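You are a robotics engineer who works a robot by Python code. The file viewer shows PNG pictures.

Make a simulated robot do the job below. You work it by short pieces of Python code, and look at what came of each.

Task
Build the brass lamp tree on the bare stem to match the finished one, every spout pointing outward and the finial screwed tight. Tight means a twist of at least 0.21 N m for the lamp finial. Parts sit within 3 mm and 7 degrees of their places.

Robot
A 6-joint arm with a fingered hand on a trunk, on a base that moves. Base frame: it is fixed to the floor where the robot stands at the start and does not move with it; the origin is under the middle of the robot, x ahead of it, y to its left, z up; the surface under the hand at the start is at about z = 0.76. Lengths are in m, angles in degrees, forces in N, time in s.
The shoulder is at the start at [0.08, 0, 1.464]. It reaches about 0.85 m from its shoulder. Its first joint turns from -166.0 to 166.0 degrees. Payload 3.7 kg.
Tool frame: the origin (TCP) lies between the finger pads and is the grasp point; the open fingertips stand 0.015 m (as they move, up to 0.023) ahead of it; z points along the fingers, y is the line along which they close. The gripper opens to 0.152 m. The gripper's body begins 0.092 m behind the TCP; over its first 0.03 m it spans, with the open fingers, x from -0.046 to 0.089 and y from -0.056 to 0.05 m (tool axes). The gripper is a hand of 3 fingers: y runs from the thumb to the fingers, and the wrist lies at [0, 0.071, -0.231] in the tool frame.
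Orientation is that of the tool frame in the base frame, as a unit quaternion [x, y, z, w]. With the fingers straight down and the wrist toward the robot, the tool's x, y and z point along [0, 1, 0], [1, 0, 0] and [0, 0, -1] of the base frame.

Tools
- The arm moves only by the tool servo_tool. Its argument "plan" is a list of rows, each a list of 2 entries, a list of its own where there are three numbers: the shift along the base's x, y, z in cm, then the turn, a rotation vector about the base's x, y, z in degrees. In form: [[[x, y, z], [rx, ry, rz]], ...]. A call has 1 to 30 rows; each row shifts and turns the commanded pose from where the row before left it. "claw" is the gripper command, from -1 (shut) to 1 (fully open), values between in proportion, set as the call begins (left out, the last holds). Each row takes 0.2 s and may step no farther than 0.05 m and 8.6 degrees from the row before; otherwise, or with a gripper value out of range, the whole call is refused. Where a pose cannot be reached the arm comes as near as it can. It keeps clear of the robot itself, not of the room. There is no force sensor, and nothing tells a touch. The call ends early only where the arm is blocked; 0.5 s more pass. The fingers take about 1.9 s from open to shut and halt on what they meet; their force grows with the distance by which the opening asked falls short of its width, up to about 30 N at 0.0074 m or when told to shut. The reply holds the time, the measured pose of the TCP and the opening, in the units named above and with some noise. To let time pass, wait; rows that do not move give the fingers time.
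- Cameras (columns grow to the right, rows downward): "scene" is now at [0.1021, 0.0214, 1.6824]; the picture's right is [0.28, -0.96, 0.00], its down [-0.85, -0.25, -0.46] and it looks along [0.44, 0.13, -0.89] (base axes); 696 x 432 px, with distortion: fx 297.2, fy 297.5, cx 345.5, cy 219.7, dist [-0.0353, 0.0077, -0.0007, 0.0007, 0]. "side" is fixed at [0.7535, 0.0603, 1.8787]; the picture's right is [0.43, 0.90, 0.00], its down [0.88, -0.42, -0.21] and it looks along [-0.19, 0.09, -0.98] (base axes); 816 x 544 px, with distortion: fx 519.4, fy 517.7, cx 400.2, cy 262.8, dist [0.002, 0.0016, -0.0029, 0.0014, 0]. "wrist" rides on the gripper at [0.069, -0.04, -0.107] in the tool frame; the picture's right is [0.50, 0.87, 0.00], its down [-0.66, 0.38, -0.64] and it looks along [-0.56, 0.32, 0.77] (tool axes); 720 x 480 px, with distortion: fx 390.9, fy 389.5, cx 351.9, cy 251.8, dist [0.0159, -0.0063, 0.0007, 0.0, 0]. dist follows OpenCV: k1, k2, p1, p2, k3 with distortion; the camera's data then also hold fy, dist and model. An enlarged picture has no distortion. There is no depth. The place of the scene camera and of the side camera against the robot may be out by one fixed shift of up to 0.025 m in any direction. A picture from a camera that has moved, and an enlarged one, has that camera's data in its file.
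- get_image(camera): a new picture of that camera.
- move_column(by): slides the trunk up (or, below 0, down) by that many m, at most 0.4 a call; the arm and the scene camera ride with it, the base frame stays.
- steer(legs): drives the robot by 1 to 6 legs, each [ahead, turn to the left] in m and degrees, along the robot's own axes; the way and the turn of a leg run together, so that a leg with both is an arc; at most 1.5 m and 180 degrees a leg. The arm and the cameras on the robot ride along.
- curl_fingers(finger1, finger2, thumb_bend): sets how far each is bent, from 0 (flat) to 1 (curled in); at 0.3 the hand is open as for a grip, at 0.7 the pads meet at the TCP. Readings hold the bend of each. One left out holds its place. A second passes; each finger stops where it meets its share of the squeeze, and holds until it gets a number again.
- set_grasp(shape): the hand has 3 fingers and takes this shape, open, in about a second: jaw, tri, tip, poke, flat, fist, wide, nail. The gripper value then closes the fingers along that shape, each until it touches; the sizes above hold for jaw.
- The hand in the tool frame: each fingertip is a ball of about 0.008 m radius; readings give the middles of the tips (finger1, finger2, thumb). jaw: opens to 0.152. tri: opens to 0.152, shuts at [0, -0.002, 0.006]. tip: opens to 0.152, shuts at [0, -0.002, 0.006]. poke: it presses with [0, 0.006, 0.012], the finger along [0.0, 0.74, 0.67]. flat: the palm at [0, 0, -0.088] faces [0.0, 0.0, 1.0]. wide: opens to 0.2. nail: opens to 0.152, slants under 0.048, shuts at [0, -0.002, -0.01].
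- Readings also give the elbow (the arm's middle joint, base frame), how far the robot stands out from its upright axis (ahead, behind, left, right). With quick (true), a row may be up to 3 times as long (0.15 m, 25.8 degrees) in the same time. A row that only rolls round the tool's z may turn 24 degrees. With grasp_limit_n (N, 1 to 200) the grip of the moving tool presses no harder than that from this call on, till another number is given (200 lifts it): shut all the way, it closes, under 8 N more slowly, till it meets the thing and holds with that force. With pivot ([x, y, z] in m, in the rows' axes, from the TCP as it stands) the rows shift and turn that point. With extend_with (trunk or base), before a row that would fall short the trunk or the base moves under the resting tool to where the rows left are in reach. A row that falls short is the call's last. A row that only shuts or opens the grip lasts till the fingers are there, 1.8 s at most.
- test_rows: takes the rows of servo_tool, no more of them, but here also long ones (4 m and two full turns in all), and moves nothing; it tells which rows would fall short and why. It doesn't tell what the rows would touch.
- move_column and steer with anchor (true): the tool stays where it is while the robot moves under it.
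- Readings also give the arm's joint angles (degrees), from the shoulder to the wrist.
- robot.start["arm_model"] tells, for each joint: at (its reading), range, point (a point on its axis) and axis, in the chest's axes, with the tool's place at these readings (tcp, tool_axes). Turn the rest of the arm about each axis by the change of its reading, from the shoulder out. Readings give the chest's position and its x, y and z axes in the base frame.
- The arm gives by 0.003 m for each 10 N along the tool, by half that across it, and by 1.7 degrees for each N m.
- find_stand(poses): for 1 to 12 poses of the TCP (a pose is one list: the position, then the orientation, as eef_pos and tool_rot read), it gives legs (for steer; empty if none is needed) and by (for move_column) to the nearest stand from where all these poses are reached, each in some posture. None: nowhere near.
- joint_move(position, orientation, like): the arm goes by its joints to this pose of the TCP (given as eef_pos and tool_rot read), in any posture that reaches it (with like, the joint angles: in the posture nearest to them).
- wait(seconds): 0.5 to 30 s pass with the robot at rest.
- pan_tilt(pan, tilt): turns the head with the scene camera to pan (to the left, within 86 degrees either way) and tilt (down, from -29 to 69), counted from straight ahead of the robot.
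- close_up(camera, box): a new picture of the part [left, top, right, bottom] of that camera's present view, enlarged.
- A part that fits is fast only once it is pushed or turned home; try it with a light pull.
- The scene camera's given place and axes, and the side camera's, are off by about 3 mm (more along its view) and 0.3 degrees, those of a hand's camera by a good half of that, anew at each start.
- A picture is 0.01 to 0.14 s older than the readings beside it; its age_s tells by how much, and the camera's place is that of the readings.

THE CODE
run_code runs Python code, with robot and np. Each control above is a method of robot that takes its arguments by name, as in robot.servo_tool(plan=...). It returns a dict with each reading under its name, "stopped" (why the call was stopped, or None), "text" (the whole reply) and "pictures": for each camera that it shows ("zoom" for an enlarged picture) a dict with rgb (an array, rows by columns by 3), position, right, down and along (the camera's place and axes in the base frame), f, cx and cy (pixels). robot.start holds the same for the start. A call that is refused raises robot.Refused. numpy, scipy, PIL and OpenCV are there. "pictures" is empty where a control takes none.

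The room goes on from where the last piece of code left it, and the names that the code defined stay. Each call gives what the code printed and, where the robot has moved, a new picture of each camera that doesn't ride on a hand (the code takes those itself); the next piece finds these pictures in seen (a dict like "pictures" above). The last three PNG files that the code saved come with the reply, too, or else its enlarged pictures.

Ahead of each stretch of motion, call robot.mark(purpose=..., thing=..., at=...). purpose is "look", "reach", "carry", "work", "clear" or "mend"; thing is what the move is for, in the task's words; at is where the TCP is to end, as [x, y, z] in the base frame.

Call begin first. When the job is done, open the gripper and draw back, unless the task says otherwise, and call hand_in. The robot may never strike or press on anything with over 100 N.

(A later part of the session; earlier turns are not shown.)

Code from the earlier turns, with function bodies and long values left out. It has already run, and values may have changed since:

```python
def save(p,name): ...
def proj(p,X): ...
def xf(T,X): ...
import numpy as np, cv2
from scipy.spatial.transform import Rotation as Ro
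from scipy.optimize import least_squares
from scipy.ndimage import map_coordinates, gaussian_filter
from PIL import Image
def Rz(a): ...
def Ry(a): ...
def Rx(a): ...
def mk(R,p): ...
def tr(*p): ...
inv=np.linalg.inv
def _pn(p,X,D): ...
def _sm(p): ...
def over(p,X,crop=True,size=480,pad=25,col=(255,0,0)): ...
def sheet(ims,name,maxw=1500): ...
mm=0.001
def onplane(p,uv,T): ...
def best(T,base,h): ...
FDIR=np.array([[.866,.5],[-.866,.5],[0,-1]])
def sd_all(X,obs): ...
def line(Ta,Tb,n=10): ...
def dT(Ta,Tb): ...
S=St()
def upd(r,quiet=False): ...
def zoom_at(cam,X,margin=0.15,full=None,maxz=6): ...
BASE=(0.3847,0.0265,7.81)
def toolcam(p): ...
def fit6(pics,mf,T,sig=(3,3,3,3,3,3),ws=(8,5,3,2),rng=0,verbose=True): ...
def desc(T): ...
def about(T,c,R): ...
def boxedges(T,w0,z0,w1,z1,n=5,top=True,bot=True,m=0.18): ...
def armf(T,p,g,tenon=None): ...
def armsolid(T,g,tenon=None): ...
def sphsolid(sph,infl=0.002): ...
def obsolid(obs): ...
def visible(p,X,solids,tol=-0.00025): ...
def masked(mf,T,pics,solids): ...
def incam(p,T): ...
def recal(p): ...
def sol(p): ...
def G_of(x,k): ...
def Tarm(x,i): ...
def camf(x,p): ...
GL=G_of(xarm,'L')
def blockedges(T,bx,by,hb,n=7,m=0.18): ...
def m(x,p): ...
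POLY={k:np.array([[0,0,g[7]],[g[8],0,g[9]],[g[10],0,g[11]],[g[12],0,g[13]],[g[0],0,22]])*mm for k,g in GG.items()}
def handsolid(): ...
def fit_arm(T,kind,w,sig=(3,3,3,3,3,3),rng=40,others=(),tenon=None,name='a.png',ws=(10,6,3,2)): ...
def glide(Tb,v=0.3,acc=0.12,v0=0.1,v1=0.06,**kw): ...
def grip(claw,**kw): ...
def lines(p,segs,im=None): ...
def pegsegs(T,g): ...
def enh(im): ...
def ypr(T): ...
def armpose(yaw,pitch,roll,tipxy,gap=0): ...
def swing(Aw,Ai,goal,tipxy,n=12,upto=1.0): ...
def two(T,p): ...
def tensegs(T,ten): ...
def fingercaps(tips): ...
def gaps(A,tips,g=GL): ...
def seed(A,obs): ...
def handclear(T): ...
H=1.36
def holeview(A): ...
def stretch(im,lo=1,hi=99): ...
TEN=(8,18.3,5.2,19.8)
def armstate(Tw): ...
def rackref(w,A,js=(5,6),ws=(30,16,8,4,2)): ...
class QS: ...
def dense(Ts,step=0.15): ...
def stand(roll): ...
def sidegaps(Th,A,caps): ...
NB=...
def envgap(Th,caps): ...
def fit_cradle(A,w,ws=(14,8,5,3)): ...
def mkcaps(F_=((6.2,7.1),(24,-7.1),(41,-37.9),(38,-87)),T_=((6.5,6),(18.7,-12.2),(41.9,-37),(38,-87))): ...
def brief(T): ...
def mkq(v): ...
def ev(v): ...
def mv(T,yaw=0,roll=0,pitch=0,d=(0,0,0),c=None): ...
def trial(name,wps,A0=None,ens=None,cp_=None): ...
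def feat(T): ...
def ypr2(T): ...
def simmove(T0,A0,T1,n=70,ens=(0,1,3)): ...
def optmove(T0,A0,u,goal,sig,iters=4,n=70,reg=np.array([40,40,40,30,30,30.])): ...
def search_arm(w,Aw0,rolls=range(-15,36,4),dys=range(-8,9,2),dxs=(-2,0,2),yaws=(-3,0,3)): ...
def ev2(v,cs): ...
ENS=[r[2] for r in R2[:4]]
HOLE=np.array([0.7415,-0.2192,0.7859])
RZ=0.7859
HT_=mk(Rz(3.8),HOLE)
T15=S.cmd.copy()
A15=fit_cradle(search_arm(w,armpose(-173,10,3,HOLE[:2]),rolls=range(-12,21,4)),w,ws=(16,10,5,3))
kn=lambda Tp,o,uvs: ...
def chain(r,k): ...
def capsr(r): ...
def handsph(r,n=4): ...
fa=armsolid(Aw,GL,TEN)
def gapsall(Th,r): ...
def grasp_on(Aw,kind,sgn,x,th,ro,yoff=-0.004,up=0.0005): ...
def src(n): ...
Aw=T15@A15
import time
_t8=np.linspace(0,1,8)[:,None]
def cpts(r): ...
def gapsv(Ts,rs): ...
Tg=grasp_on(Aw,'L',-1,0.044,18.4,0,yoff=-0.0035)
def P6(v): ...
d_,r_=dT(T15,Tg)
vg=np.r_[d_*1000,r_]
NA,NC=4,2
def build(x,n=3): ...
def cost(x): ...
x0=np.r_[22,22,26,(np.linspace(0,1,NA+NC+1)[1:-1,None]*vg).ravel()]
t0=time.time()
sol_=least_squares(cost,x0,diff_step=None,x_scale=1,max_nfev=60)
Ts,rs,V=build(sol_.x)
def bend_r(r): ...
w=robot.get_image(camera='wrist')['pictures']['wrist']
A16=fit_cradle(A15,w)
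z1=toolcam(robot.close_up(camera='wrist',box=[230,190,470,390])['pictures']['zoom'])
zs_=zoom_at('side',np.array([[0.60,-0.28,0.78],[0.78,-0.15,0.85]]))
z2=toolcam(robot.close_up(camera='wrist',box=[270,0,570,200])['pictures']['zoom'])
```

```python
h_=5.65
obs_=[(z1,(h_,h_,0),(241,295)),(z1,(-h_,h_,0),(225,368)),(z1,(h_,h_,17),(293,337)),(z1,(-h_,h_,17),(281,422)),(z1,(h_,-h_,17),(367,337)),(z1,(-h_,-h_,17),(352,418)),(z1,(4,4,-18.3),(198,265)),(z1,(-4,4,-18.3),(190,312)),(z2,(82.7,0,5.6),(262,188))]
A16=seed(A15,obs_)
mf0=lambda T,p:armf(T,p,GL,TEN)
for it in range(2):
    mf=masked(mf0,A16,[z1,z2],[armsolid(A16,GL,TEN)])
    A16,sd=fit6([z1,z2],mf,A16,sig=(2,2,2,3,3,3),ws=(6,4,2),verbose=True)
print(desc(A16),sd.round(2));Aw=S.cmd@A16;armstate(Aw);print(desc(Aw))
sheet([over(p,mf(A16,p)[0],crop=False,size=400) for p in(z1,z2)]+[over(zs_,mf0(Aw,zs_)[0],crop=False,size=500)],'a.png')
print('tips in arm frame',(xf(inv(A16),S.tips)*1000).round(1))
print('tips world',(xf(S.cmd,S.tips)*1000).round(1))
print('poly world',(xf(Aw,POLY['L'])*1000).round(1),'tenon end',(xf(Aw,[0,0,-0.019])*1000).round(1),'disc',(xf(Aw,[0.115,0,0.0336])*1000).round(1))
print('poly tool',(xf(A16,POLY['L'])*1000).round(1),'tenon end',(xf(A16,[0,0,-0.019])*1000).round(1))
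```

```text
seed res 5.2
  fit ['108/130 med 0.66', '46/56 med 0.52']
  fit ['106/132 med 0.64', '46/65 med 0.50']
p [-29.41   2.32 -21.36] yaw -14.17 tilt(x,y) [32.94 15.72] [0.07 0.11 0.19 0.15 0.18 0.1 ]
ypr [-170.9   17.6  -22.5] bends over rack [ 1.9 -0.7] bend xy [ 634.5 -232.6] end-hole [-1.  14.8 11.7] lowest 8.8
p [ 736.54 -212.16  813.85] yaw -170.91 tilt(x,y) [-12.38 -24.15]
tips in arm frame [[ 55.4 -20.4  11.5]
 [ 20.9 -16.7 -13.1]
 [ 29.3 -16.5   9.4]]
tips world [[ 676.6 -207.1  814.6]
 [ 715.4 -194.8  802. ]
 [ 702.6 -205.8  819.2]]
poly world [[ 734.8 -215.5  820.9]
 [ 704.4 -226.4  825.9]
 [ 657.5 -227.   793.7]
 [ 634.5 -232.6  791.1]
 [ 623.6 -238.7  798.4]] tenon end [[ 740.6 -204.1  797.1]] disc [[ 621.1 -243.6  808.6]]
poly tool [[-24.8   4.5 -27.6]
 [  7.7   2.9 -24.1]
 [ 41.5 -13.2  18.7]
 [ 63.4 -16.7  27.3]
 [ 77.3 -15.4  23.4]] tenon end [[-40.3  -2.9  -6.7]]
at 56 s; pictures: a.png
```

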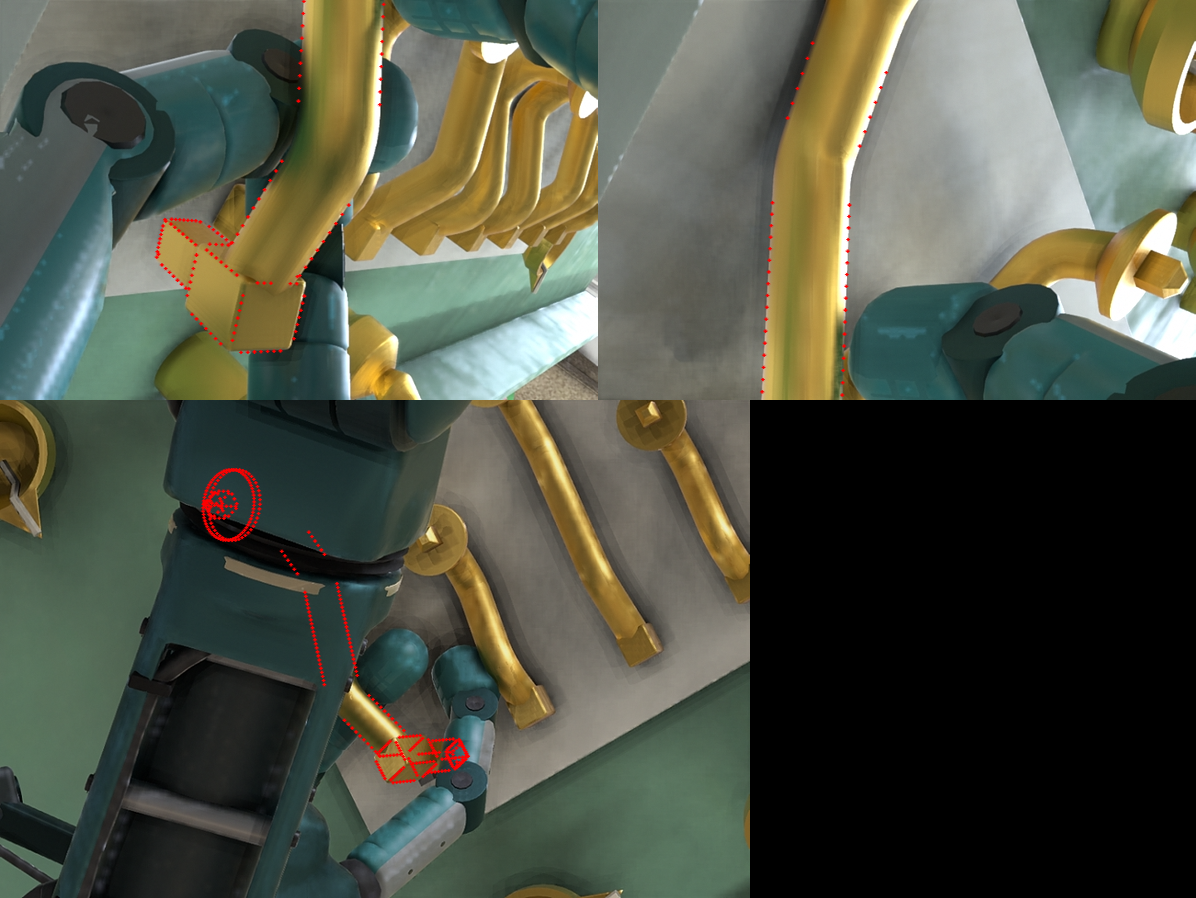

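```python
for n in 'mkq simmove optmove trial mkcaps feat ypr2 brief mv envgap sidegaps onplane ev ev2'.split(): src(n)
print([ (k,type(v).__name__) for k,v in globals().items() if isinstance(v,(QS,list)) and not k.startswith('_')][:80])
for o in (0.007,0.009,0.011):
    print(o,[(onplane(z1,uv,mk(Ry(90),[o,0,0]))*1000).round(1) for uv in ((125,135),(340,78))])
```

```text
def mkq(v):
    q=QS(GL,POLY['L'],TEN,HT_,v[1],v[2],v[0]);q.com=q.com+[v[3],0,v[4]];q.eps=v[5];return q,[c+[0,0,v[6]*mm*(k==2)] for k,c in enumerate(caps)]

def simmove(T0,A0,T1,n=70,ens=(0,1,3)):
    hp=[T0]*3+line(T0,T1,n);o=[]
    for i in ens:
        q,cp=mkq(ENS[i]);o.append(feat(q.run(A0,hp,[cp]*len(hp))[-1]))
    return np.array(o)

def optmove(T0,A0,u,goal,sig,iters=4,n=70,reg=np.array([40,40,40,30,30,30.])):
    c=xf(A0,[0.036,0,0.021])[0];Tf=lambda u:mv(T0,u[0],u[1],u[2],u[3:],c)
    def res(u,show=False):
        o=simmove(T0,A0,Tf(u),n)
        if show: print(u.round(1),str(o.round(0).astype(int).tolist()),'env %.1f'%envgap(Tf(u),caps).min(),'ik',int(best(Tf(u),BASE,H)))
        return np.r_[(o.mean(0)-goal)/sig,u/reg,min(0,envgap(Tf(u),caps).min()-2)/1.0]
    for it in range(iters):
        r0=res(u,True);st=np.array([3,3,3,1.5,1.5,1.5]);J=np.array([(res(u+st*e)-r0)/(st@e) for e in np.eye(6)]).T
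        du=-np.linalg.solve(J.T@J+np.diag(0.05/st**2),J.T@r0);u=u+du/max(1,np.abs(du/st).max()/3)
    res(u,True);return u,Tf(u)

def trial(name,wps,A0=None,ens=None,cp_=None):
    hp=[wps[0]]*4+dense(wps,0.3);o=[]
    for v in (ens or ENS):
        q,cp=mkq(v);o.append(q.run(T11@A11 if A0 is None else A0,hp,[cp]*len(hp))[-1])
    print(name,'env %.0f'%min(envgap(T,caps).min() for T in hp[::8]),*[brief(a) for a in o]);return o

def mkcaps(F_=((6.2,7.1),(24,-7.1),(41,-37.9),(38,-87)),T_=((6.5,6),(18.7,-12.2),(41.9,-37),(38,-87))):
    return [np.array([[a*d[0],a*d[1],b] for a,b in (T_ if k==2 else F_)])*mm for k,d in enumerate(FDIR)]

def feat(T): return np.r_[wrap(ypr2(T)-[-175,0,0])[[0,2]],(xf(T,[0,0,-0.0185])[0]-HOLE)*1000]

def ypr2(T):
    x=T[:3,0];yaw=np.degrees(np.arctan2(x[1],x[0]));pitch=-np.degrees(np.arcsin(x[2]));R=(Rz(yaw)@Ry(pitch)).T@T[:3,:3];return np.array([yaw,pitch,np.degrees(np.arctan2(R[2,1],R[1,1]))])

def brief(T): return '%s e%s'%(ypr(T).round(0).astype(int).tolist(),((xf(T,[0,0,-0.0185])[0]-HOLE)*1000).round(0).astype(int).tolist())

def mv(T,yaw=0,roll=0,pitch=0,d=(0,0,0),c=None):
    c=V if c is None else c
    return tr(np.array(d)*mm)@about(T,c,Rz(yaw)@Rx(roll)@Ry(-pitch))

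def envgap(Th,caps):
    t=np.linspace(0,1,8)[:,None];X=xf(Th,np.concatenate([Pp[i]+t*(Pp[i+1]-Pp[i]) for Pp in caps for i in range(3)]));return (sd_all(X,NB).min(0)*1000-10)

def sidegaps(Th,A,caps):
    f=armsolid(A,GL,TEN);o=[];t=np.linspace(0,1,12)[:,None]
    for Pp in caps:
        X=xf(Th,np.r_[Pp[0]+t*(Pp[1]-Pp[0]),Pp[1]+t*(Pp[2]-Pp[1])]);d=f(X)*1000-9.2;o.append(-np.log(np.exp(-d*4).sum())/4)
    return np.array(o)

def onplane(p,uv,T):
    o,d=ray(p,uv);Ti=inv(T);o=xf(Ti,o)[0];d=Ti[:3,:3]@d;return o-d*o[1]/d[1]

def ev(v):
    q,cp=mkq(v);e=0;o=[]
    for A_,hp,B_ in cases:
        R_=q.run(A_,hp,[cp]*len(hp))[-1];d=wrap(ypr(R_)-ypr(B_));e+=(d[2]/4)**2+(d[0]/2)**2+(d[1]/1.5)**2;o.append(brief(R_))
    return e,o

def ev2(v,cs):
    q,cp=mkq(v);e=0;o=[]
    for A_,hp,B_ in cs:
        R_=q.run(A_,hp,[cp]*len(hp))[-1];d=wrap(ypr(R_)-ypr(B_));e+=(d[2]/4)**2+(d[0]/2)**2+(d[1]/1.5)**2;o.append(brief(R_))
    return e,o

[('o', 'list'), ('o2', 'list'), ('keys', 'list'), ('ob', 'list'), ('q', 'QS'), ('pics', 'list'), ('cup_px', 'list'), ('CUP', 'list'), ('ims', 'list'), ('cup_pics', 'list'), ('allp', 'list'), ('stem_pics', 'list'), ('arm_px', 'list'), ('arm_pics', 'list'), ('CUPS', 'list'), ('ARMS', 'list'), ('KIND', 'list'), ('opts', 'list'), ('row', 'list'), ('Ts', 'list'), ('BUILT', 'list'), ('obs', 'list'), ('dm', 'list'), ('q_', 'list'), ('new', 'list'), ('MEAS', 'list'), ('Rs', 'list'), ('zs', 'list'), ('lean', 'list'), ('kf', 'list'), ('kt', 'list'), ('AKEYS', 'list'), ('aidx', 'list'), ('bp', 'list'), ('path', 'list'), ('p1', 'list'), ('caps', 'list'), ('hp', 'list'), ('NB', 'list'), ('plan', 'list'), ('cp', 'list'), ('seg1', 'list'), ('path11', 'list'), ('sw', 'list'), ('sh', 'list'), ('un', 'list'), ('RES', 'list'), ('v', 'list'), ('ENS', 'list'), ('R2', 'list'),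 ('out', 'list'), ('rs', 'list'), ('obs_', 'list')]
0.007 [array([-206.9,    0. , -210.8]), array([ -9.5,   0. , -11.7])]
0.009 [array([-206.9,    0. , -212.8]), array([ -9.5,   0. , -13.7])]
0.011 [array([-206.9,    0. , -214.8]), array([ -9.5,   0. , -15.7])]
at 56 s; pictures: none, as the robot has not moved
```

```python
for o in (0.006,0.008,0.010,0.012):
    print(o,[(onplane(z1,uv,mk(Rz(-90),[o,0,0]))*1000).round(1) for uv in ((125,135),(340,78))])
print(ENS,HT_.round(4))
def two_circ(a,ra,b,rb,s=1):
    a=np.array(a,float);b=np.array(b,float);d=np.linalg.norm(b-a);x=(d*d+ra*ra-rb*rb)/(2*d);h=np.sqrt(max(ra*ra-x*x,0));u=(b-a)/d
    return a+x*u+s*h*np.array([u[1],-u[0]])
def angs(c):
    d=np.diff(np.array(c)[::-1],axis=0);return np.degrees(np.arctan2(d[:,0],d[:,1])).round(1),np.linalg.norm(d,axis=1).round(4)
for r in (0.084,0.0484,0.0345,0.022,0.0176,0.0065): print(r,angs(chain(r,2)),angs(chain(r,0)))
```

```text
0.006 [array([ 29.9,   0. , -33.9]), array([ 5.5,  0. , -7.2])]
0.008 [array([ 30.1,   0. , -36.2]), array([  6.6,   0. , -10.3])]
0.01 [array([ 30.4,   0. , -38.5]), array([  7.6,  -0. , -13.4])]
0.012 [array([ 30.7,   0. , -40.8]), array([  8.7,   0. , -16.5])]
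[array([ 9.8939,  0.8822,  1.3768, -1.9604,  3.4294,  0.3415, -1.4521]), array([ 9.6609,  0.9958,  1.2391, -2.5251,  3.1499,  0.288 , -2.9797]), array([10.4587,  0.9842,  1.1765, -0.8475,  2.4844,  0.1749, -1.0318]), array([ 9.9947,  0.8939,  0.9786, -2.2543,  2.8456,  0.1318, -0.8708])] [[ 0.9978 -0.0663  0.      0.7415]
 [ 0.0663  0.9978  0.     -0.2192]
 [ 0.      0.      1.      0.7859]
 [ 0.      0.      0.      1.    ]]
0.084 (array([38.2, 19.7,  6.1]), array([0.0522, 0.0346, 0.0195])) (array([40. , 18.4,  6.4]), array([0.0512, 0.034 , 0.0216]))
0.0484 (array([ 36.3, -24.3, -15.7]), array([0.0514, 0.0358, 0.0196])) (array([ 34.8,  -8.9, -37.5]), array([0.051 , 0.034 , 0.0221]))
0.0345 (array([ 28.4, -33.2, -26.2]), array([0.0517, 0.0345, 0.0208])) (array([ 27.3, -17.2, -47.4]), array([0.0503, 0.0349, 0.0221]))
0.022 (array([ 19. , -37.7, -33.5]), array([0.0511, 0.0348, 0.0206])) (array([ 18.7, -23. , -53.1]), array([0.05  , 0.0344, 0.0232]))
0.0176 (array([ 15.8, -39.6, -34.9]), array([0.0508, 0.0347, 0.0212])) (array([ 14.8, -24.6, -53.5]), array([0.0493, 0.0347, 0.0231]))
0.0065 (array([  4.5, -43.1, -33.8]), array([0.0501, 0.034 , 0.0219])) (array([  3.7, -28.8, -53.6]), array([0.0492, 0.0351, 0.0221]))
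at 56 s; pictures: none, as the robot has not moved
```

```python
r=robot.get_image(camera='wrist');print({k:v for k,v in r.items() if k not in('pictures',)})
w=r['pictures']['wrist'];wt=toolcam(w)
z3=toolcam(robot.close_up(camera='wrist',box=[190,130,550,370])['pictures']['zoom']);save(z3,'b.png')
```

```text
{'stopped': None, 'text': 'taken', 'taken': ''}
at 56 s; pictures: b.png
```

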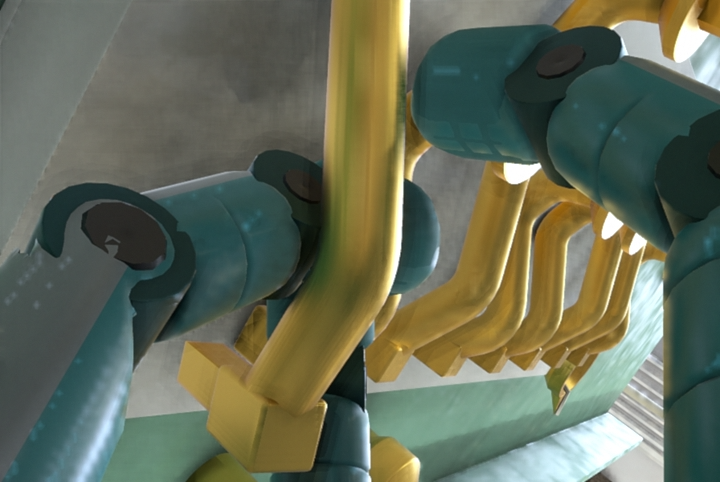

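```python
C094=np.array([[-14.3,-7.2],[6.8,-11.0],[30.2,-37.0],[38,-87]])*mm
def chainb(b,k):
    b0=0.3+(84-6.5)/190
    if b<=b0: return chain((84-190*(b-0.3))*mm,k)
    t=(b-b0)/(0.94-b0);c0=chain(0.0065,k)
    def al(c):
        d=np.diff(np.array(c)[::-1],axis=0);return np.arctan2(d[:,0],d[:,1]),np.linalg.norm(d,axis=1)
    a0,l0=al(c0);a1,l1=al(C094);a=a0+(a1-a0)*t;l=l0+(l1-l0)*t
    return np.r_[[c0[-1]],c0[-1]+np.cumsum(np.c_[l*np.sin(a),l*np.cos(a)],0)][::-1]
def capsb(b): return [np.array([[a*d[0],a*d[1],z] for a,z in chainb(bi,k)]) for k,(d,bi) in enumerate(zip(FDIR,b))]
def drawcaps(p,caps,rad=0.0092):
    im=p['rgb'].copy()
    for c in caps:
        for X in c[:3]:
            u=proj(p,X)[0];v=X-p['position'];d=np.linalg.norm(v);v/=d;a=np.cross(v,[0,0,1.]);a/=np.linalg.norm(a);b=np.cross(v,a);t=np.linspace(0,2*np.pi,40)[:,None]
            U=proj(p,X+rad*(np.cos(t)*a+np.sin(t)*b));cv2.polylines(im,[(U*16).astype(np.int32)],True,(255,0,0),1,cv2.LINE_AA,4)
    return im
B16=np.array([0.3+(84-26.3)/190,0.3+(84-22.1)/190,0.94]);B15=np.array([0.709,0.709,0.708])
Image.fromarray(drawcaps(z3,capsb(B16))).save('a.png')
def gapsA(Th,Aw_,caps,rad=9.5):
    f=armsolid(Aw_,GL,TEN);t=np.linspace(0,1,12)[:,None]
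    return np.array([[f(xf(Th,c[i]+t*(c[i+1]-c[i]))).min()*1000-rad for i in range(3)] for c in caps]).round(1)
Aw16=S.cmd@A16;Aw15=T15@A15
print(gapsA(T15,Aw16,capsb(B16)).tolist(),gapsA(T15,Aw15,capsb(B15)).tolist())
def simb(A0,steps,ens=(0,1,2,3),step=0.3,full=False):
    """steps: list of (T,bends) way points"""
    hp=[steps[0][0]]*4;cp=[capsb(steps[0][1])]*4
    for (Ta,ba),(Tb,bb) in zip(steps[:-1],steps[1:]):
        d,r=dT(Ta,Tb);n=int(max(1,np.ceil(max((np.linalg.norm(d)*1000+np.linalg.norm(r)*0.4),np.abs(np.array(bb)-ba).max()*150)/step)))
        hp+=line(Ta,Tb,n)[1:];cp+=[capsb(np.array(ba)+(np.array(bb)-ba)*t) for t in np.arange(1,n+1)/n]
    hp+=hp[-1:]*6;cp+=cp[-1:]*6;o=[]
    for i in ens:
        v=ENS[i] if np.isscalar(i) else i;q=QS(GL,POLY['L'],TEN,HT_,v[1],v[2],v[0]);q.com=q.com+[v[3],0,v[4]];q.eps=v[5]
        R_=q.run(A0,hp,cp);o.append(R_ if full else R_[-1]);S.q_=q
    return o
t0=time.time()
print('true',brief(Aw16))
print([brief(a) for a in simb(Aw15,[(T15,B15),(T15,[B16[0],B16[1],0.72]),(T15,B16)])],time.time()-t0)
print([brief(a) for a in simb(Aw15,[(T15,B15),(T15,B16)])],time.time()-t0)
print([brief(a) for a in simb(Aw16,[(T15,B16),(T15,B16)])],S.q_.N)
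```

```text
[[5.0, 15.3, 35.5], [4.9, 5.4, 15.7], [-0.5, 0.7, 20.1]] [[-1.8, 2.4, 28.1], [4.9, 3.2, 11.7], [0.7, 3.4, 29.3]]
true [-171, 18, -22] e[-1, 15, 12]
['[-163, 24, -94] e[-29, 33, 50]', '[-164, 21, -75] e[-21, 35, 37]', '[-165, 20, -62] e[-15, 32, 30]', '[-164, 21, -70] e[-19, 35, 35]'] 12.866403579711914
['[-164, 21, -73] e[-20, 35, 36]', '[-166, 20, -59] e[-13, 32, 27]', '[-166, 19, -48] e[-9, 28, 22]', '[-166, 19, -52] e[-11, 29, 23]'] 21.783057689666748
['[-169, 18, -42] e[-6, 25, 18]', '[-168, 18, -42] e[-6, 25, 18]', '[-169, 19, -42] e[-6, 25, 19]', '[-168, 18, -42] e[-6, 25, 19]'] {('f', 4, 1): 0.63, ('f', 5, 1): 0.4, ('b', 3): 0.69}
at 56 s; pictures: a.png
```

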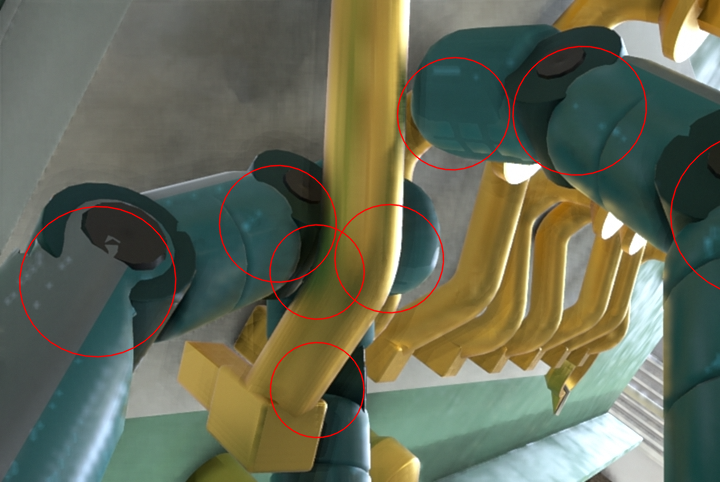

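```python
def fit_hang(A,boxes=([230,190,470,390],[270,0,570,200]),rolls=range(-30,31,3),search=True,ws=(8,5,3,2),side=True):
    w=robot.get_image(camera='wrist')['pictures']['wrist'];wt=toolcam(w)
    zz=[toolcam(robot.close_up(camera='wrist',box=list(b))['pictures']['zoom']) for b in boxes]
    cp=capsb(np.array(S.bset));t=np.linspace(0,1,6)[:,None];sp=np.concatenate([c[i]+t*(c[i+1]-c[i]) for c in cp for i in range(3)]);hs=sphsolid(np.c_[sp+[0,0,0.001],np.full(len(sp),0.010)],0.0005)
    mf0=lambda T,p:armf(T,p,GL,TEN)
    if search:
        im=_sm(wt);s=gaussian_filter(im,(1.2,1.2,0));gx,gy=np.gradient(s,axis=1),np.gradient(s,axis=0);rgb=wt['rgb'].astype(float);brass=gaussian_filter(((rgb[...,0]-rgb[...,2])>45).astype(float),1.5)
        Aw0=S.cmd@A;a,b=xf(Aw0,[[0.029,0,0.0236],[0.106,0,0.0106]]);ax=(b-a)/np.linalg.norm(b-a);out=[];Ti=inv(S.cmd)
        for ro in rolls:
            A1=about(Aw0,a,Ro.from_rotvec(ax*ro,degrees=True).as_matrix());X,D=armf(Ti@A1,wt,GL,TEN);ok=visible(wt,X,[armsolid(Ti@A1,GL,TEN),hs]);X,D=xf(inv(Ti@A1),X[ok]),D[ok]
            for yw in (-6,-3,0,3,6):
              for pt in (-4,-2,0,2,4):
                for dx in (-3,0,3):
                  for dy in range(-6,7,2):
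                    A2=Ti@tr(dx*mm,dy*mm,0)@about(about(A1,b,Ry(pt)),a,Rz(yw));u,n=_pn(wt,xf(A2,X),D@A2[:3,:3].T@(Ti@A1)[:3,:3].T@(Ti@A1)[:3,:3] if False else D);U=np.rint(u).astype(int);k=(U[:,0]>=0)&(U[:,0]<720)&(U[:,1]>=0)&(U[:,1]<480);U=U[k];n=n[k]
                    g=np.linalg.norm(gx[U[:,1],U[:,0]]*n[:,:1]+gy[U[:,1],U[:,0]]*n[:,1:],axis=1);out.append(((np.sqrt(np.minimum(g,12))*(brass[U[:,1],U[:,0]]>0.1)).mean(),A2))
        A=max(out,key=lambda o:o[0])[1]
    for it in range(2):
        mf=masked(mf0,A,zz,[armsolid(A,GL,TEN),hs]);A,sd=fit6(zz,mf,A,sig=(3,3,3,4,4,4),ws=ws if it==0 else (4,2),verbose=it==1)
    S.zz=zz;ims=[over(p,mf(A,p)[0],crop=False,size=480) for p in zz]
    if side:
        S.zside=zoom_at('side',np.array([[0.69,-0.25,0.79],[0.76,-0.19,0.82]]));ims.append(over(S.zside,mf0(S.cmd@A,S.zside)[0],crop=False,size=480))
    sheet(ims,'a.png');armstate(S.cmd@A);return A
def curl(b,**k):
    S.bset=list(b);upd(robot.curl_fingers(finger1=float(b[0]),finger2=float(b[1]),thumb_bend=float(b[2])));print(S.tips.round(4).tolist())
robot.mark(purpose='mend',thing='long arm',at=[float(v) for v in T15[:3,3]])
curl([0.603,0.63,0.80])
b_=xf(Aw16,[0.106,0,0.0106])[0]
A17=fit_hang(inv(S.cmd)@about(Aw16,b_,Ry(4.5)),rolls=range(-9,31,3))
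print(gapsA(S.cmd,S.cmd@A17,capsb(S.bset)).tolist())
```

```text
t=56.9 stop: None pos [0.7003, -0.2132, 0.8036] q [52.3, 31.5, 50.0, -13.0, -89.8, -155.0] h 1.3611 w 0.0129 bend [0.6, 0.63, 0.74] r [28.1, 21.8, 0.6] z [6.0, 6.0, 0.3]
[[0.0243, 0.0142, 0.006], [-0.0187, 0.0113, 0.006], [0.0006, -0.0002, 0.0003]]
  fit ['89/114 med 0.30', '65/79 med 0.29']
ypr [-178.    16.   -12.2] bends over rack [ 0.4 -1.3] bend xy [ 636.2 -233.1] end-hole [ 4.2 -3.9  6.4] lowest 4.0
[[11.2, 20.6, 38.4], [19.2, 19.5, 14.0], [2.0, 2.0, 17.3]]
at 57 s; pictures: scene, side, a.png
```

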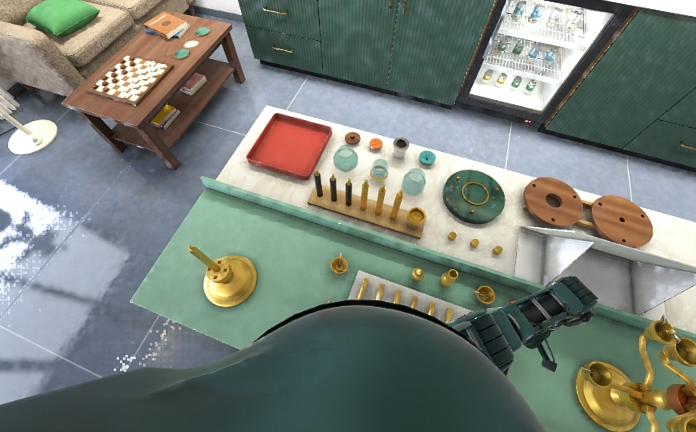

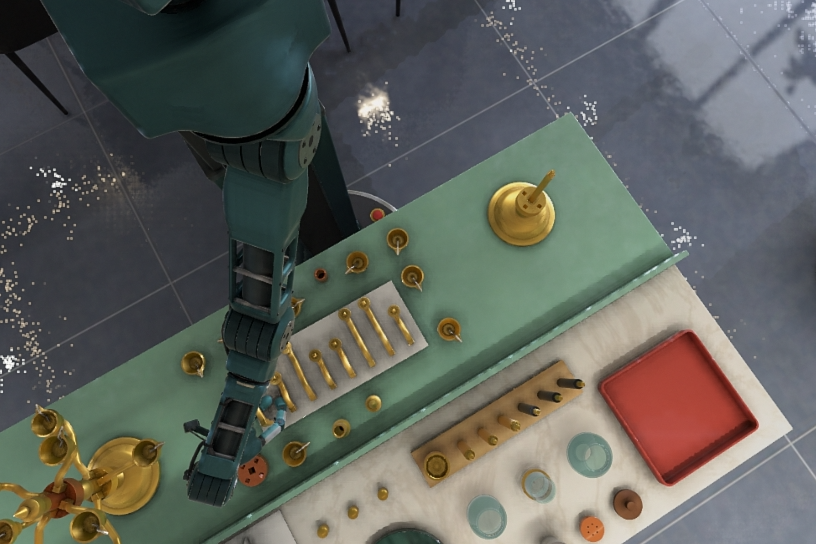

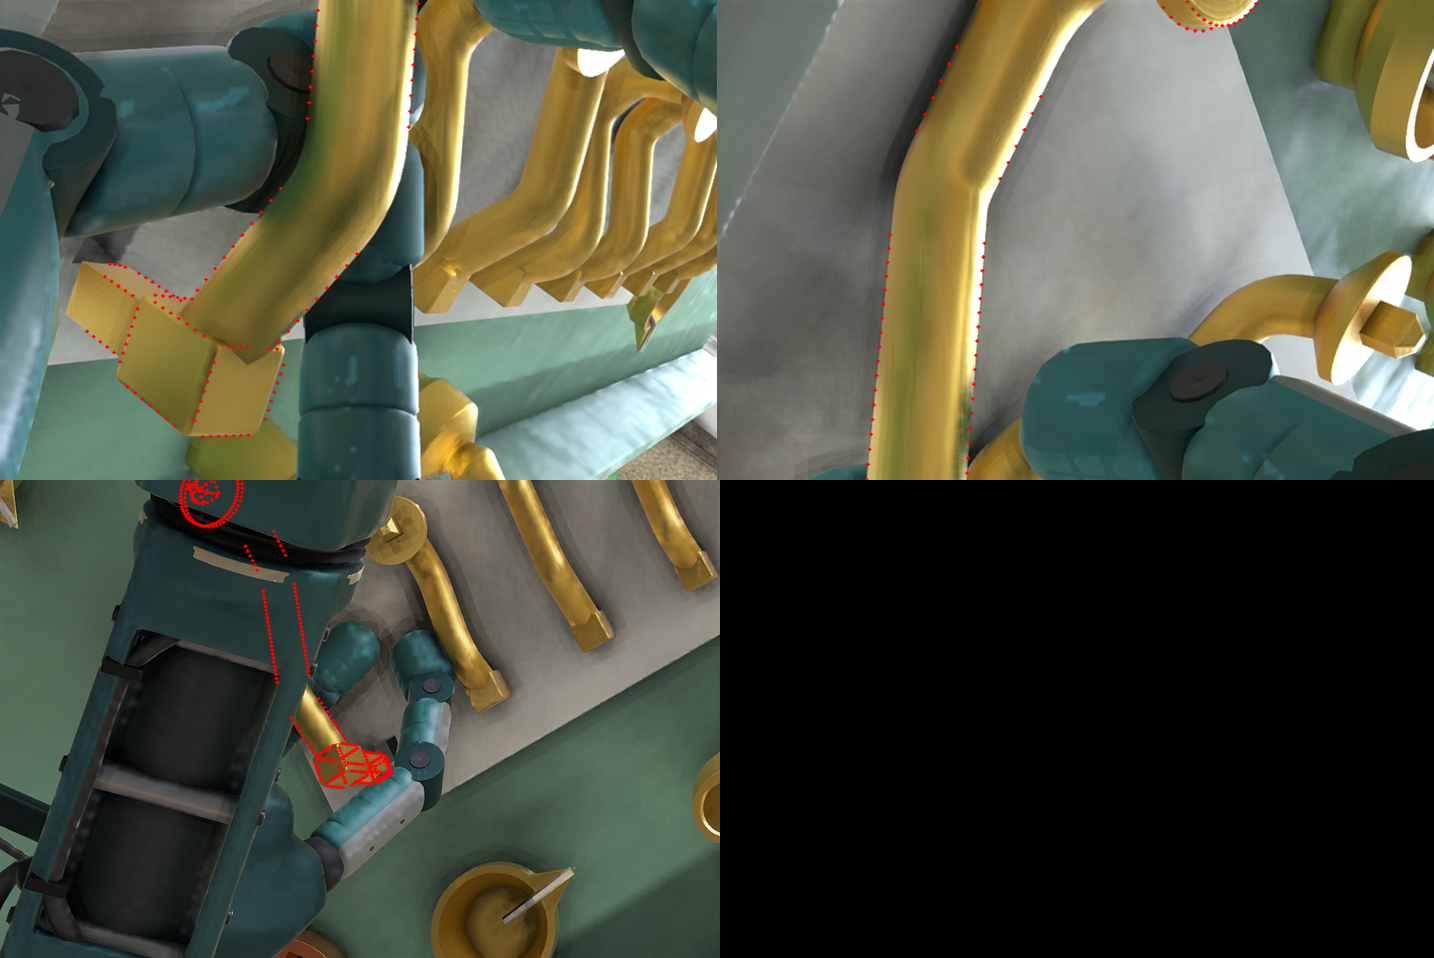

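```python
Aw17=S.cmd@A17
for o in (0.008,0.009):
    print(o,[(onplane(S.zz[0],uv,mk(Rz(-90),[o,0,0]))*1000).round(1) for uv in ((28,97),(290,72))])
print((chainb(0.80,2)*1000).round(1))
C080=np.array([[0.2,0.3],[16,-14],[38,-37],[38,-87]])*mm
cp=capsb([0.594,0.627,0.80])
for k in range(3): print(k,'world-hole',((xf(S.cmd,cp[k])-HOLE)*1000).round(1).tolist(),'arm',(xf(inv(A17),cp[k])*1000).round(1).tolist())
print('poly',((xf(Aw17,POLY['L'])-HOLE)*1000).round(1).tolist())
print(ypr(S.cmd@mk(Rx(180),[0,0,0])), inv(A17)[:3,:3].round(2))
save(S.zz[0],'b.png')
```

```text
0.008 [array([ 39.8,  -0. , -36.4]), array([ 13.5,  -0. , -13.8])]
0.009 [array([ 39.8,   0. , -37.6]), array([ 13.9,   0. , -15.3])]
[[ -3.1   2. ]
 [ 14.  -11.4]
 [ 37.3 -36.7]
 [ 38.  -87. ]]
0 world-hole [[-66.2, 11.9, 30.1], [-74.6, 5.2, 50.0], [-70.6, -11.9, 79.9], [-34.6, -38.6, 102.1]] arm [[60.6, -26.7, 18.6], [63.4, -25.0, 41.0], [51.9, -14.0, 71.9], [12.1, 10.9, 89.2]]
1 world-hole [[-27.0, 24.9, 16.7], [-7.6, 30.0, 28.4], [15.7, 21.7, 52.4], [24.4, -15.3, 84.8]] arm [[26.2, -33.1, -7.1], [4.1, -38.6, -2.2], [-24.6, -33.2, 16.1], [-40.7, -2.9, 52.4]]
2 world-hole [[-41.4, 10.1, 19.5], [-33.8, -10.2, 18.0], [-20.5, -41.7, 21.1], [1.1, -70.0, 56.6]] arm [[39.7, -20.5, 2.6], [33.5, 0.3, 3.7], [20.9, 31.6, 10.0], [-8.7, 54.0, 44.0]]
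poly [[-2.8, -9.8, 31.4], [-34.4, -14.2, 38.1], [-81.6, -12.0, 6.3], [-105.3, -13.9, 4.6], [-116.9, -16.7, 12.9]]
[-158.4  -15.2  -42. ] [[ 0.8  -0.1   0.59]
 [ 0.21 -0.88 -0.43]
 [ 0.56  0.47 -0.68]]
at 57 s; pictures: b.png
```

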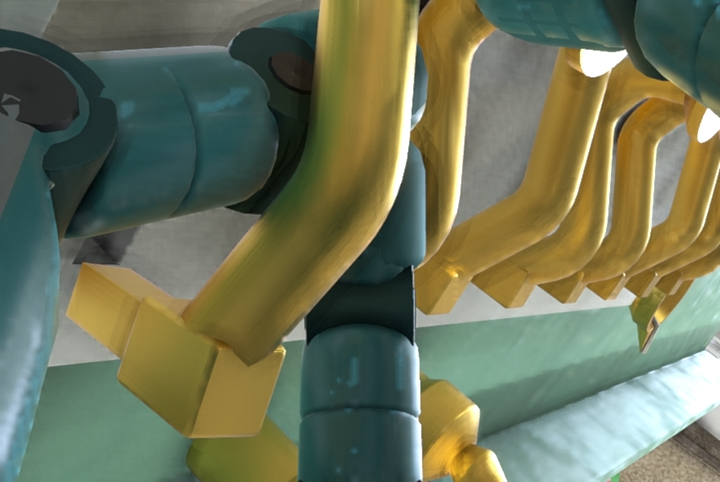

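```python
def outer(c,off=0.0028):
    """finger chain (r,z) with the tip moved to the dome centre"""
    c=np.array(c,float);d=c[0]-c[1];d/=np.linalg.norm(d);n=np.array([d[1],-d[0]]);c[0]=c[0]+off*n;return c
C080=np.array([[0.2,0.3],[13.6,-14.2],[39.8,-36.8],[38,-87]])*mm
def caps3(cs): return [np.array([[a*d[0],a*d[1],z] for a,z in outer(c)]) for d,c in zip(FDIR,cs)]
def pts3(caps): return np.concatenate([c[i]+_t8*(c[i+1]-c[i]) for c in caps for i in range(3)])
RACK=('rack','b',mk(Rz(3.87),[0.6746,-0.063,RZ-0.0132]),np.array([0.080,0.1895,0.0132]))
print(NB[-1])
def envg(T,caps):
    X=xf(T,pts3(caps));return np.r_[(sd_all(X,[RACK]).reshape(3,-1).min(1)*1000-9.3),(sd_all(X,NB[:-1]).reshape(3,-1).min(1)*1000-9.3)]
cp17=caps3([chain(0.0281,0),chain(0.0218,1),C080])
print((outer(C080)*1000).round(1),envg(S.cmd,cp17).round(1),gapsA(S.cmd,Aw17,cp17,9.3).tolist())
Image.fromarray(drawcaps(toolcam(robot.close_up(camera='wrist',box=[190,130,550,370])['pictures']['zoom']),cp17)).save('a.png')
# contact point
Th=xf(S.cmd,cp17[2]);t=np.linspace(0,1,60)[:,None];X=np.r_[Th[0]+t*(Th[1]-Th[0]),Th[1]+t*(Th[2]-Th[1])];f_=armsolid(Aw17,GL,TEN);i=f_(X).argmin();print(i,((X[i]-HOLE)*1000).round(1))
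CP=X[i]+[0,0,0.009];AX=(Th[0]-Th[2]);AX[2]=0;AX/=np.linalg.norm(AX);print(AX)
HP=xf(inv(Aw17),CP)[0];OB=np.array([0.106,0,0.0106])
def armfollow(Aw0,d):
    """hump point shifted by d, outer bend stays on the rack, no roll"""
    h0=xf(Aw0,HP)[0];o0=xf(Aw0,OB)[0];h1=h0+d;L=np.linalg.norm(o0-h0)
    dz=o0[2]-h1[2];u=(o0-h1)[:2];u/=np.linalg.norm(u);o1=np.r_[h1[:2]+u*np.sqrt(L*L-dz*dz),o0[2]]
    a=(o0-h0)/L;b=(o1-h1)/L;v=np.cross(a,b);R=Ro.from_rotvec(v/np.linalg.norm(v)*np.arcsin(np.linalg.norm(v))).as_matrix() if np.linalg.norm(v)>1e-9 else np.eye(3)
    return tr(d)@about(Aw0,h0,R)
def needd(Aw0,goal):
    s=least_squares(lambda d:(xf(armfollow(Aw0,d*mm),[0,0,-0.0185])[0]-HOLE)*1000-goal,np.array([0,0,-1.]));return s.x*mm
for g in ([0,0,2.5],[0,0,-1],[0,0,-6]): d=needd(Aw17,np.array(g));print(g,(d*1000).round(1),brief(armfollow(Aw17,d)))
def hand(u,d): return tr(d)@about(S.cmd,CP,Rz(u[1])@Ro.from_rotvec(np.cross(AX,[0,0,1])*u[2],degrees=True).as_matrix()@Ro.from_rotvec(AX*u[0],degrees=True).as_matrix())
for u in ([0,0,0],[-10,0,0],[-20,0,0],[-20,-10,0],[-15,-10,4],[-20,-10,6],[-15,-15,4],[-25,-10,4]):
    for r1,r2 in((28,21.8),(20,18),(20,60)):
        c=caps3([chain(r1*mm,0),chain(r2*mm,1),C080]);print(u,r1,r2,envg(hand(u,d),c).round(1),int(best(hand(u,d),BASE,H)))
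```

```text
('rack', 'b', array([[ 0.9977, -0.0675,  0.    ,  0.6746],
       [ 0.0675,  0.9977,  0.    , -0.063 ],
       [ 0.    ,  0.    ,  1.    ,  0.7727],
       [ 0.    ,  0.    ,  0.    ,  1.    ]]), array([0.08  , 0.1895, 0.0132]))
[[  2.3   2.2]
 [ 13.6 -14.2]
 [ 39.8 -36.8]
 [ 38.  -87. ]] [20.2  5.9  6.5  6.   0.7 21.7] [[13.5, 21.9, 39.4], [21.7, 19.9, 14.4], [0.8, 0.8, 19.9]]
59 [-32.7 -11.5  20.3]
[-0.3849  0.923   0.    ]
[0, 0, 2.5] [-3.1  2.9 -2.6] [-176, 14, -11] e[0, 0, 3]
[0, 0, -1] [-2.3  2.9 -4.9] [-176, 12, -12] e[0, 0, -1]
[0, 0, -6] [-1.1  3.  -8.3] [-176, 10, -12] e[0, 0, -6]
[0, 0, 0] 28 21.8 [11.8 -2.4 -1.8  4.1 -2.8 18.4] 17
[0, 0, 0] 20 18 [ 7.2 -2.8 -1.8  7.4 -0.6 18.4] 17
[0, 0, 0] 20 60 [ 7.2  2.1 -1.8  7.4 -4.9 18.4] 17
[-10, 0, 0] 28 21.8 [ 7.7  1.3 -1.8  5.7 -2.7 17.7] 12
[-10, 0, 0] 20 18 [ 4.3  0.3 -1.8  8.3 -0.5 17.7] 12
[-10, 0, 0] 20 60 [ 4.3 12.1 -1.8  8.3 -1.2 17.7] 12
[-20, 0, 0] 28 21.8 [ 3.7  5.4 -1.3  7.6 -2.9 17. ] 6
[-20, 0, 0] 20 18 [ 1.5  3.8 -1.3  9.7 -0.5 17. ] 6
[-20, 0, 0] 20 60 [ 1.5 22.1 -1.3  9.7  7.5 17. ] 6
[-20, -10, 0] 28 21.8 [ 3.7  5.4 -1.3  2.1 -0.1 17.1] 15
[-20, -10, 0] 20 18 [ 1.5  3.8 -1.3  5.1  2.  17.1] 15
[-20, -10, 0] 20 60 [ 1.5 22.1 -1.3  5.1  9.9 17.1] 15
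[-15, -10, 4] 28 21.8 [ 8.2  5.7 -0.2  0.8 -0.5 16.2] 16
[-15, -10, 4] 20 18 [ 5.2  4.3 -0.2  4.7  1.7 16.2] 16
[-15, -10, 4] 20 60 [ 5.2 20.4 -0.2  4.7  8.9 16.2] 16
[-20, -10, 6] 28 21.8 [ 7.6  8.9 -0.1  1.  -0.8 15.6] 13
[-20, -10, 6] 20 18 [ 5.1  7.2 -0.1  4.8  1.1 15.6] 13
[-20, -10, 6] 20 60 [ 5.1 26.9 -0.1  4.8 14.2 15.6] 13
[-15, -15, 4] 28 21.8 [ 8.2  5.7 -0.2 -1.2  1.  16.3] 20
[-15, -15, 4] 20 18 [ 5.2  4.3 -0.2  3.2  2.8 16.3] 20
[-15, -15, 4] 20 60 [ 5.2 20.4 -0.2  3.2 12.1 16.3] 20
[-25, -10, 4] 28 21.8 [ 4.4  9.8  0.5  2.2 -0.6 15.9] 11
[-25, -10, 4] 20 18 [ 2.6  7.9  0.5  5.3  1.2 15.9] 11
[-25, -10, 4] 20 60 [ 2.6 30.2  0.5  5.3 16.7 15.9] 11
at 57 s; pictures: a.png
```

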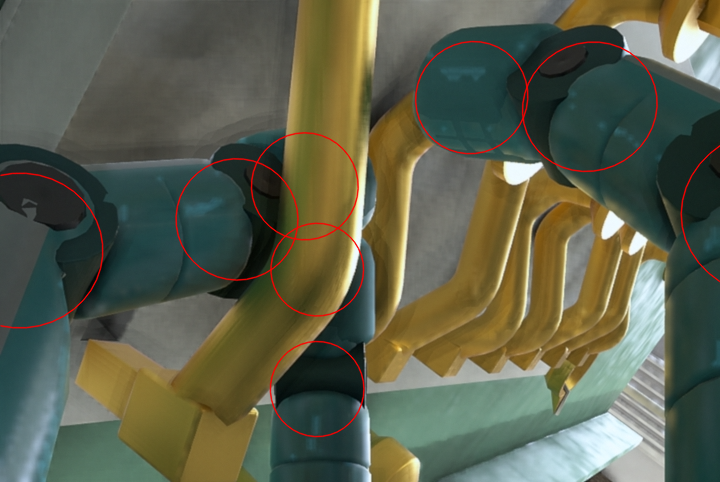

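```python
def allg(T,caps,fA):
    X=xf(T,pts3(caps));return np.r_[fA(X).reshape(3,-1).min(1)*1000-9.3,(sd_all(X,[RACK]).reshape(3,-1).min(1)*1000-9.3),(sd_all(X,NB[:-1]).reshape(3,-1).min(1)*1000-9.3)[:2]]
d6=needd(Aw17,np.array([0,0,-6.]));A_in=armfollow(Aw17,d6);fA=armsolid(A_in,GL,TEN)
for u in ([0,-8,8],[-8,-10,6],[-8,-15,8]):
  for r1,r2 in((28,18),(45,18),(50,30)):
    c=caps3([chain(r1*mm,0),chain(r2*mm,1),C080]);T0=hand(u,d6);ax=T0[:3,1].copy();ax[2]=0;ax/=np.linalg.norm(ax);ax=Rz(u[1])@AX
    print(u,r1,r2,int(best(T0,BASE,H)))
    for s in (0,10,20,30,40): print('   ',s,allg(tr(-ax*s*mm)@T0,c,fA).round(1))
```

```text
[0, -8, 8] 28 18 -6
    0 [18.3 10.9  1.3 16.9  1.8 -1.3 -0.   1.3]
    10 [ 9.   5.1  1.7 16.9  1.8  0.3  9.8 10.9]
    20 [ 0.  -3.   2.2 16.9  1.8  1.  19.8 20.5]
    30 [ -7.1 -11.2   4.2  16.9   1.8   1.   29.7  30. ]
    40 [-5.7 -9.5  9.2 16.9  1.8  1.  39.7 39.6]
[0, -8, 8] 45 18 -6
    0 [27.7 10.9  1.3 27.5  1.8 -1.3 -0.1  1.3]
    10 [19.8  5.1  1.7 27.5  1.8  0.3  7.5 10.9]
    20 [13.1 -3.   2.2 27.5  1.8  1.  16.5 20.5]
    30 [  8.5 -11.2   4.2  27.5   1.8   1.   26.1  30. ]
    40 [ 7.6 -9.5  9.2 27.5  1.8  1.  35.8 39.6]
[0, -8, 8] 50 30 -6
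    0 [29.5 14.   1.3 30.7  3.6 -1.3  2.9 -5.7]
    10 [23.6  8.7  1.7 30.7  3.6  0.3  9.1  3.8]
    20 [17.4  3.7  2.2 30.7  3.6  1.  17.3 13.6]
    30 [13.2 -5.5  4.2 30.7  3.6  1.  26.3 23.4]
    40 [ 12.  -12.2   9.2  30.7   3.6   1.   35.7  33.2]
[-8, -10, 6] 28 18 13
    0 [18.  12.8  1.4 12.3  3.1 -0.4 -0.1  1.8]
    10 [ 8.7  4.5  1.7 12.3  3.1  0.3  9.5 11.4]
    20 [-0.6 -3.6  2.8 12.3  3.1  0.3 19.  20.9]
    30 [ -9.8 -11.9   4.5  12.3   3.1   0.3  28.8  30.6]
    40 [-9.  -8.9  9.7 12.3  3.1  0.3 38.7 40.4]
[-8, -10, 6] 45 18 13
    0 [26.4 12.8  1.4 20.9  3.1 -0.4 -5.5  1.8]
    10 [17.7  4.5  1.7 20.9  3.1  0.3  3.7 11.4]
    20 [ 9.9 -3.6  2.8 20.9  3.1  0.3 13.4 20.9]
    30 [  4.  -11.9   4.5  20.9   3.1   0.3  23.2  30.6]
    40 [ 2.1 -8.9  9.7 20.9  3.1  0.3 33.  40.4]
[-8, -10, 6] 50 30 13
    0 [26.4 15.1  1.4 23.5  6.3 -0.4 -3.7 -4.7]
    10 [21.   9.5  1.7 23.5  6.3  0.3  4.1  5.1]
    20 [13.7  3.1  2.8 23.5  6.3  0.3 13.2 14.9]
    30 [ 8.3 -6.3  4.5 23.5  6.3  0.3 22.6 24.8]
    40 [  6.3 -13.3   9.7  23.5   6.3   0.3  32.3  34.7]
[-8, -15, 8] 28 18 8
    0 [20.3 10.1  1.4 13.6  4.3 -1.3 -1.2  2.4]
    10 [11.   2.   1.5 13.6  4.3  0.4  7.9 12.1]
    20 [ 1.7 -5.5  2.4 13.6  4.3  1.  17.2 21.9]
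    30 [ -7.5 -13.7   4.   13.6   4.3   1.   26.8  31.8]
    40 [-9.8 -7.1  9.3 13.6  4.3  1.  36.6 41.7]
[-8, -15, 8] 45 18 8
    0 [29.3 10.1  1.4 22.4  4.3 -1.3 -7.5  2.4]
    10 [20.6  2.   1.5 22.4  4.3  0.4  0.4 12.1]
    20 [12.5 -5.5  2.4 22.4  4.3  1.  10.3 21.9]
    30 [  6.2 -13.7   4.   22.4   4.3   1.   20.2  31.8]
    40 [ 3.3 -7.1  9.3 22.4  4.3  1.  30.2 41.7]
[-8, -15, 8] 50 30 8
    0 [29.3 12.6  1.4 25.   7.6 -1.3 -4.8 -2.5]
    10 [23.9  7.4  1.5 25.   7.6  0.4  0.8  7.3]
    20 [16.4  0.4  2.4 25.   7.6  1.   9.9 17.2]
    30 [10.5 -8.6  4.  25.   7.6  1.  19.5 27.2]
    40 [  7.6 -12.8   9.3  25.    7.6   1.   29.3  37.2]
at 57 s; pictures: none, as the robot has not moved
```

```python
d2=needd(Aw17,np.array([0,0,2.5]));T18=hand([-8,-10,4],d2+[0,0.0005,0])
robot.mark(purpose='mend',thing='long arm',at=[float(v) for v in T18[:3,3]])
curl([bend_r(22),bend_r(18.5),0.80])
glide(T18,v=0.2,acc=0.08,v0=0.06,v1=0.04)
print(S.tips.round(4).tolist())
A18=fit_hang(inv(S.cmd)@armfollow(Aw17,d2),rolls=range(-15,16,3))
```

```text
t=58.4 stop: None pos [0.7004, -0.2133, 0.8036] q [52.3, 31.5, 50.0, -13.0, -89.8, -155.0] h 1.3611 w 0.0119 bend [0.62, 0.64, 0.77] r [24.5, 20.4, 5.1] z [5.7, 6.2, -8.2]
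[[0.0211, 0.0124, 0.0057], [-0.0173, 0.0108, 0.0062], [-0.0003, 0.0051, -0.0082]]
t=60.7 stop: None pos [0.7008, -0.2069, 0.804] q [58.4, 30.4, 51.5, -3.7, -90.8, -152.1] h 1.3611 w 0.0123 bend [0.62, 0.64, 0.78] r [24.5, 20.4, 7.6] z [5.7, 6.2, -10.6]
   meas-cmd mm [-1.9  0.3  0.3] deg [-0.03  0.12  0.18]
[[0.0211, 0.0124, 0.0057], [-0.0173, 0.0108, 0.0062], [0.0003, 0.0076, -0.0106]]
  fit ['38/106 med 0.65', '31/46 med 0.30']
ypr [-165.6    9.1  -25.6] bends over rack [1.5 2.3] bend xy [ 635.1 -244.3] end-hole [-4.1 14.2 -1. ] lowest -3.7
at 61 s; pictures: scene, side, a.png
```

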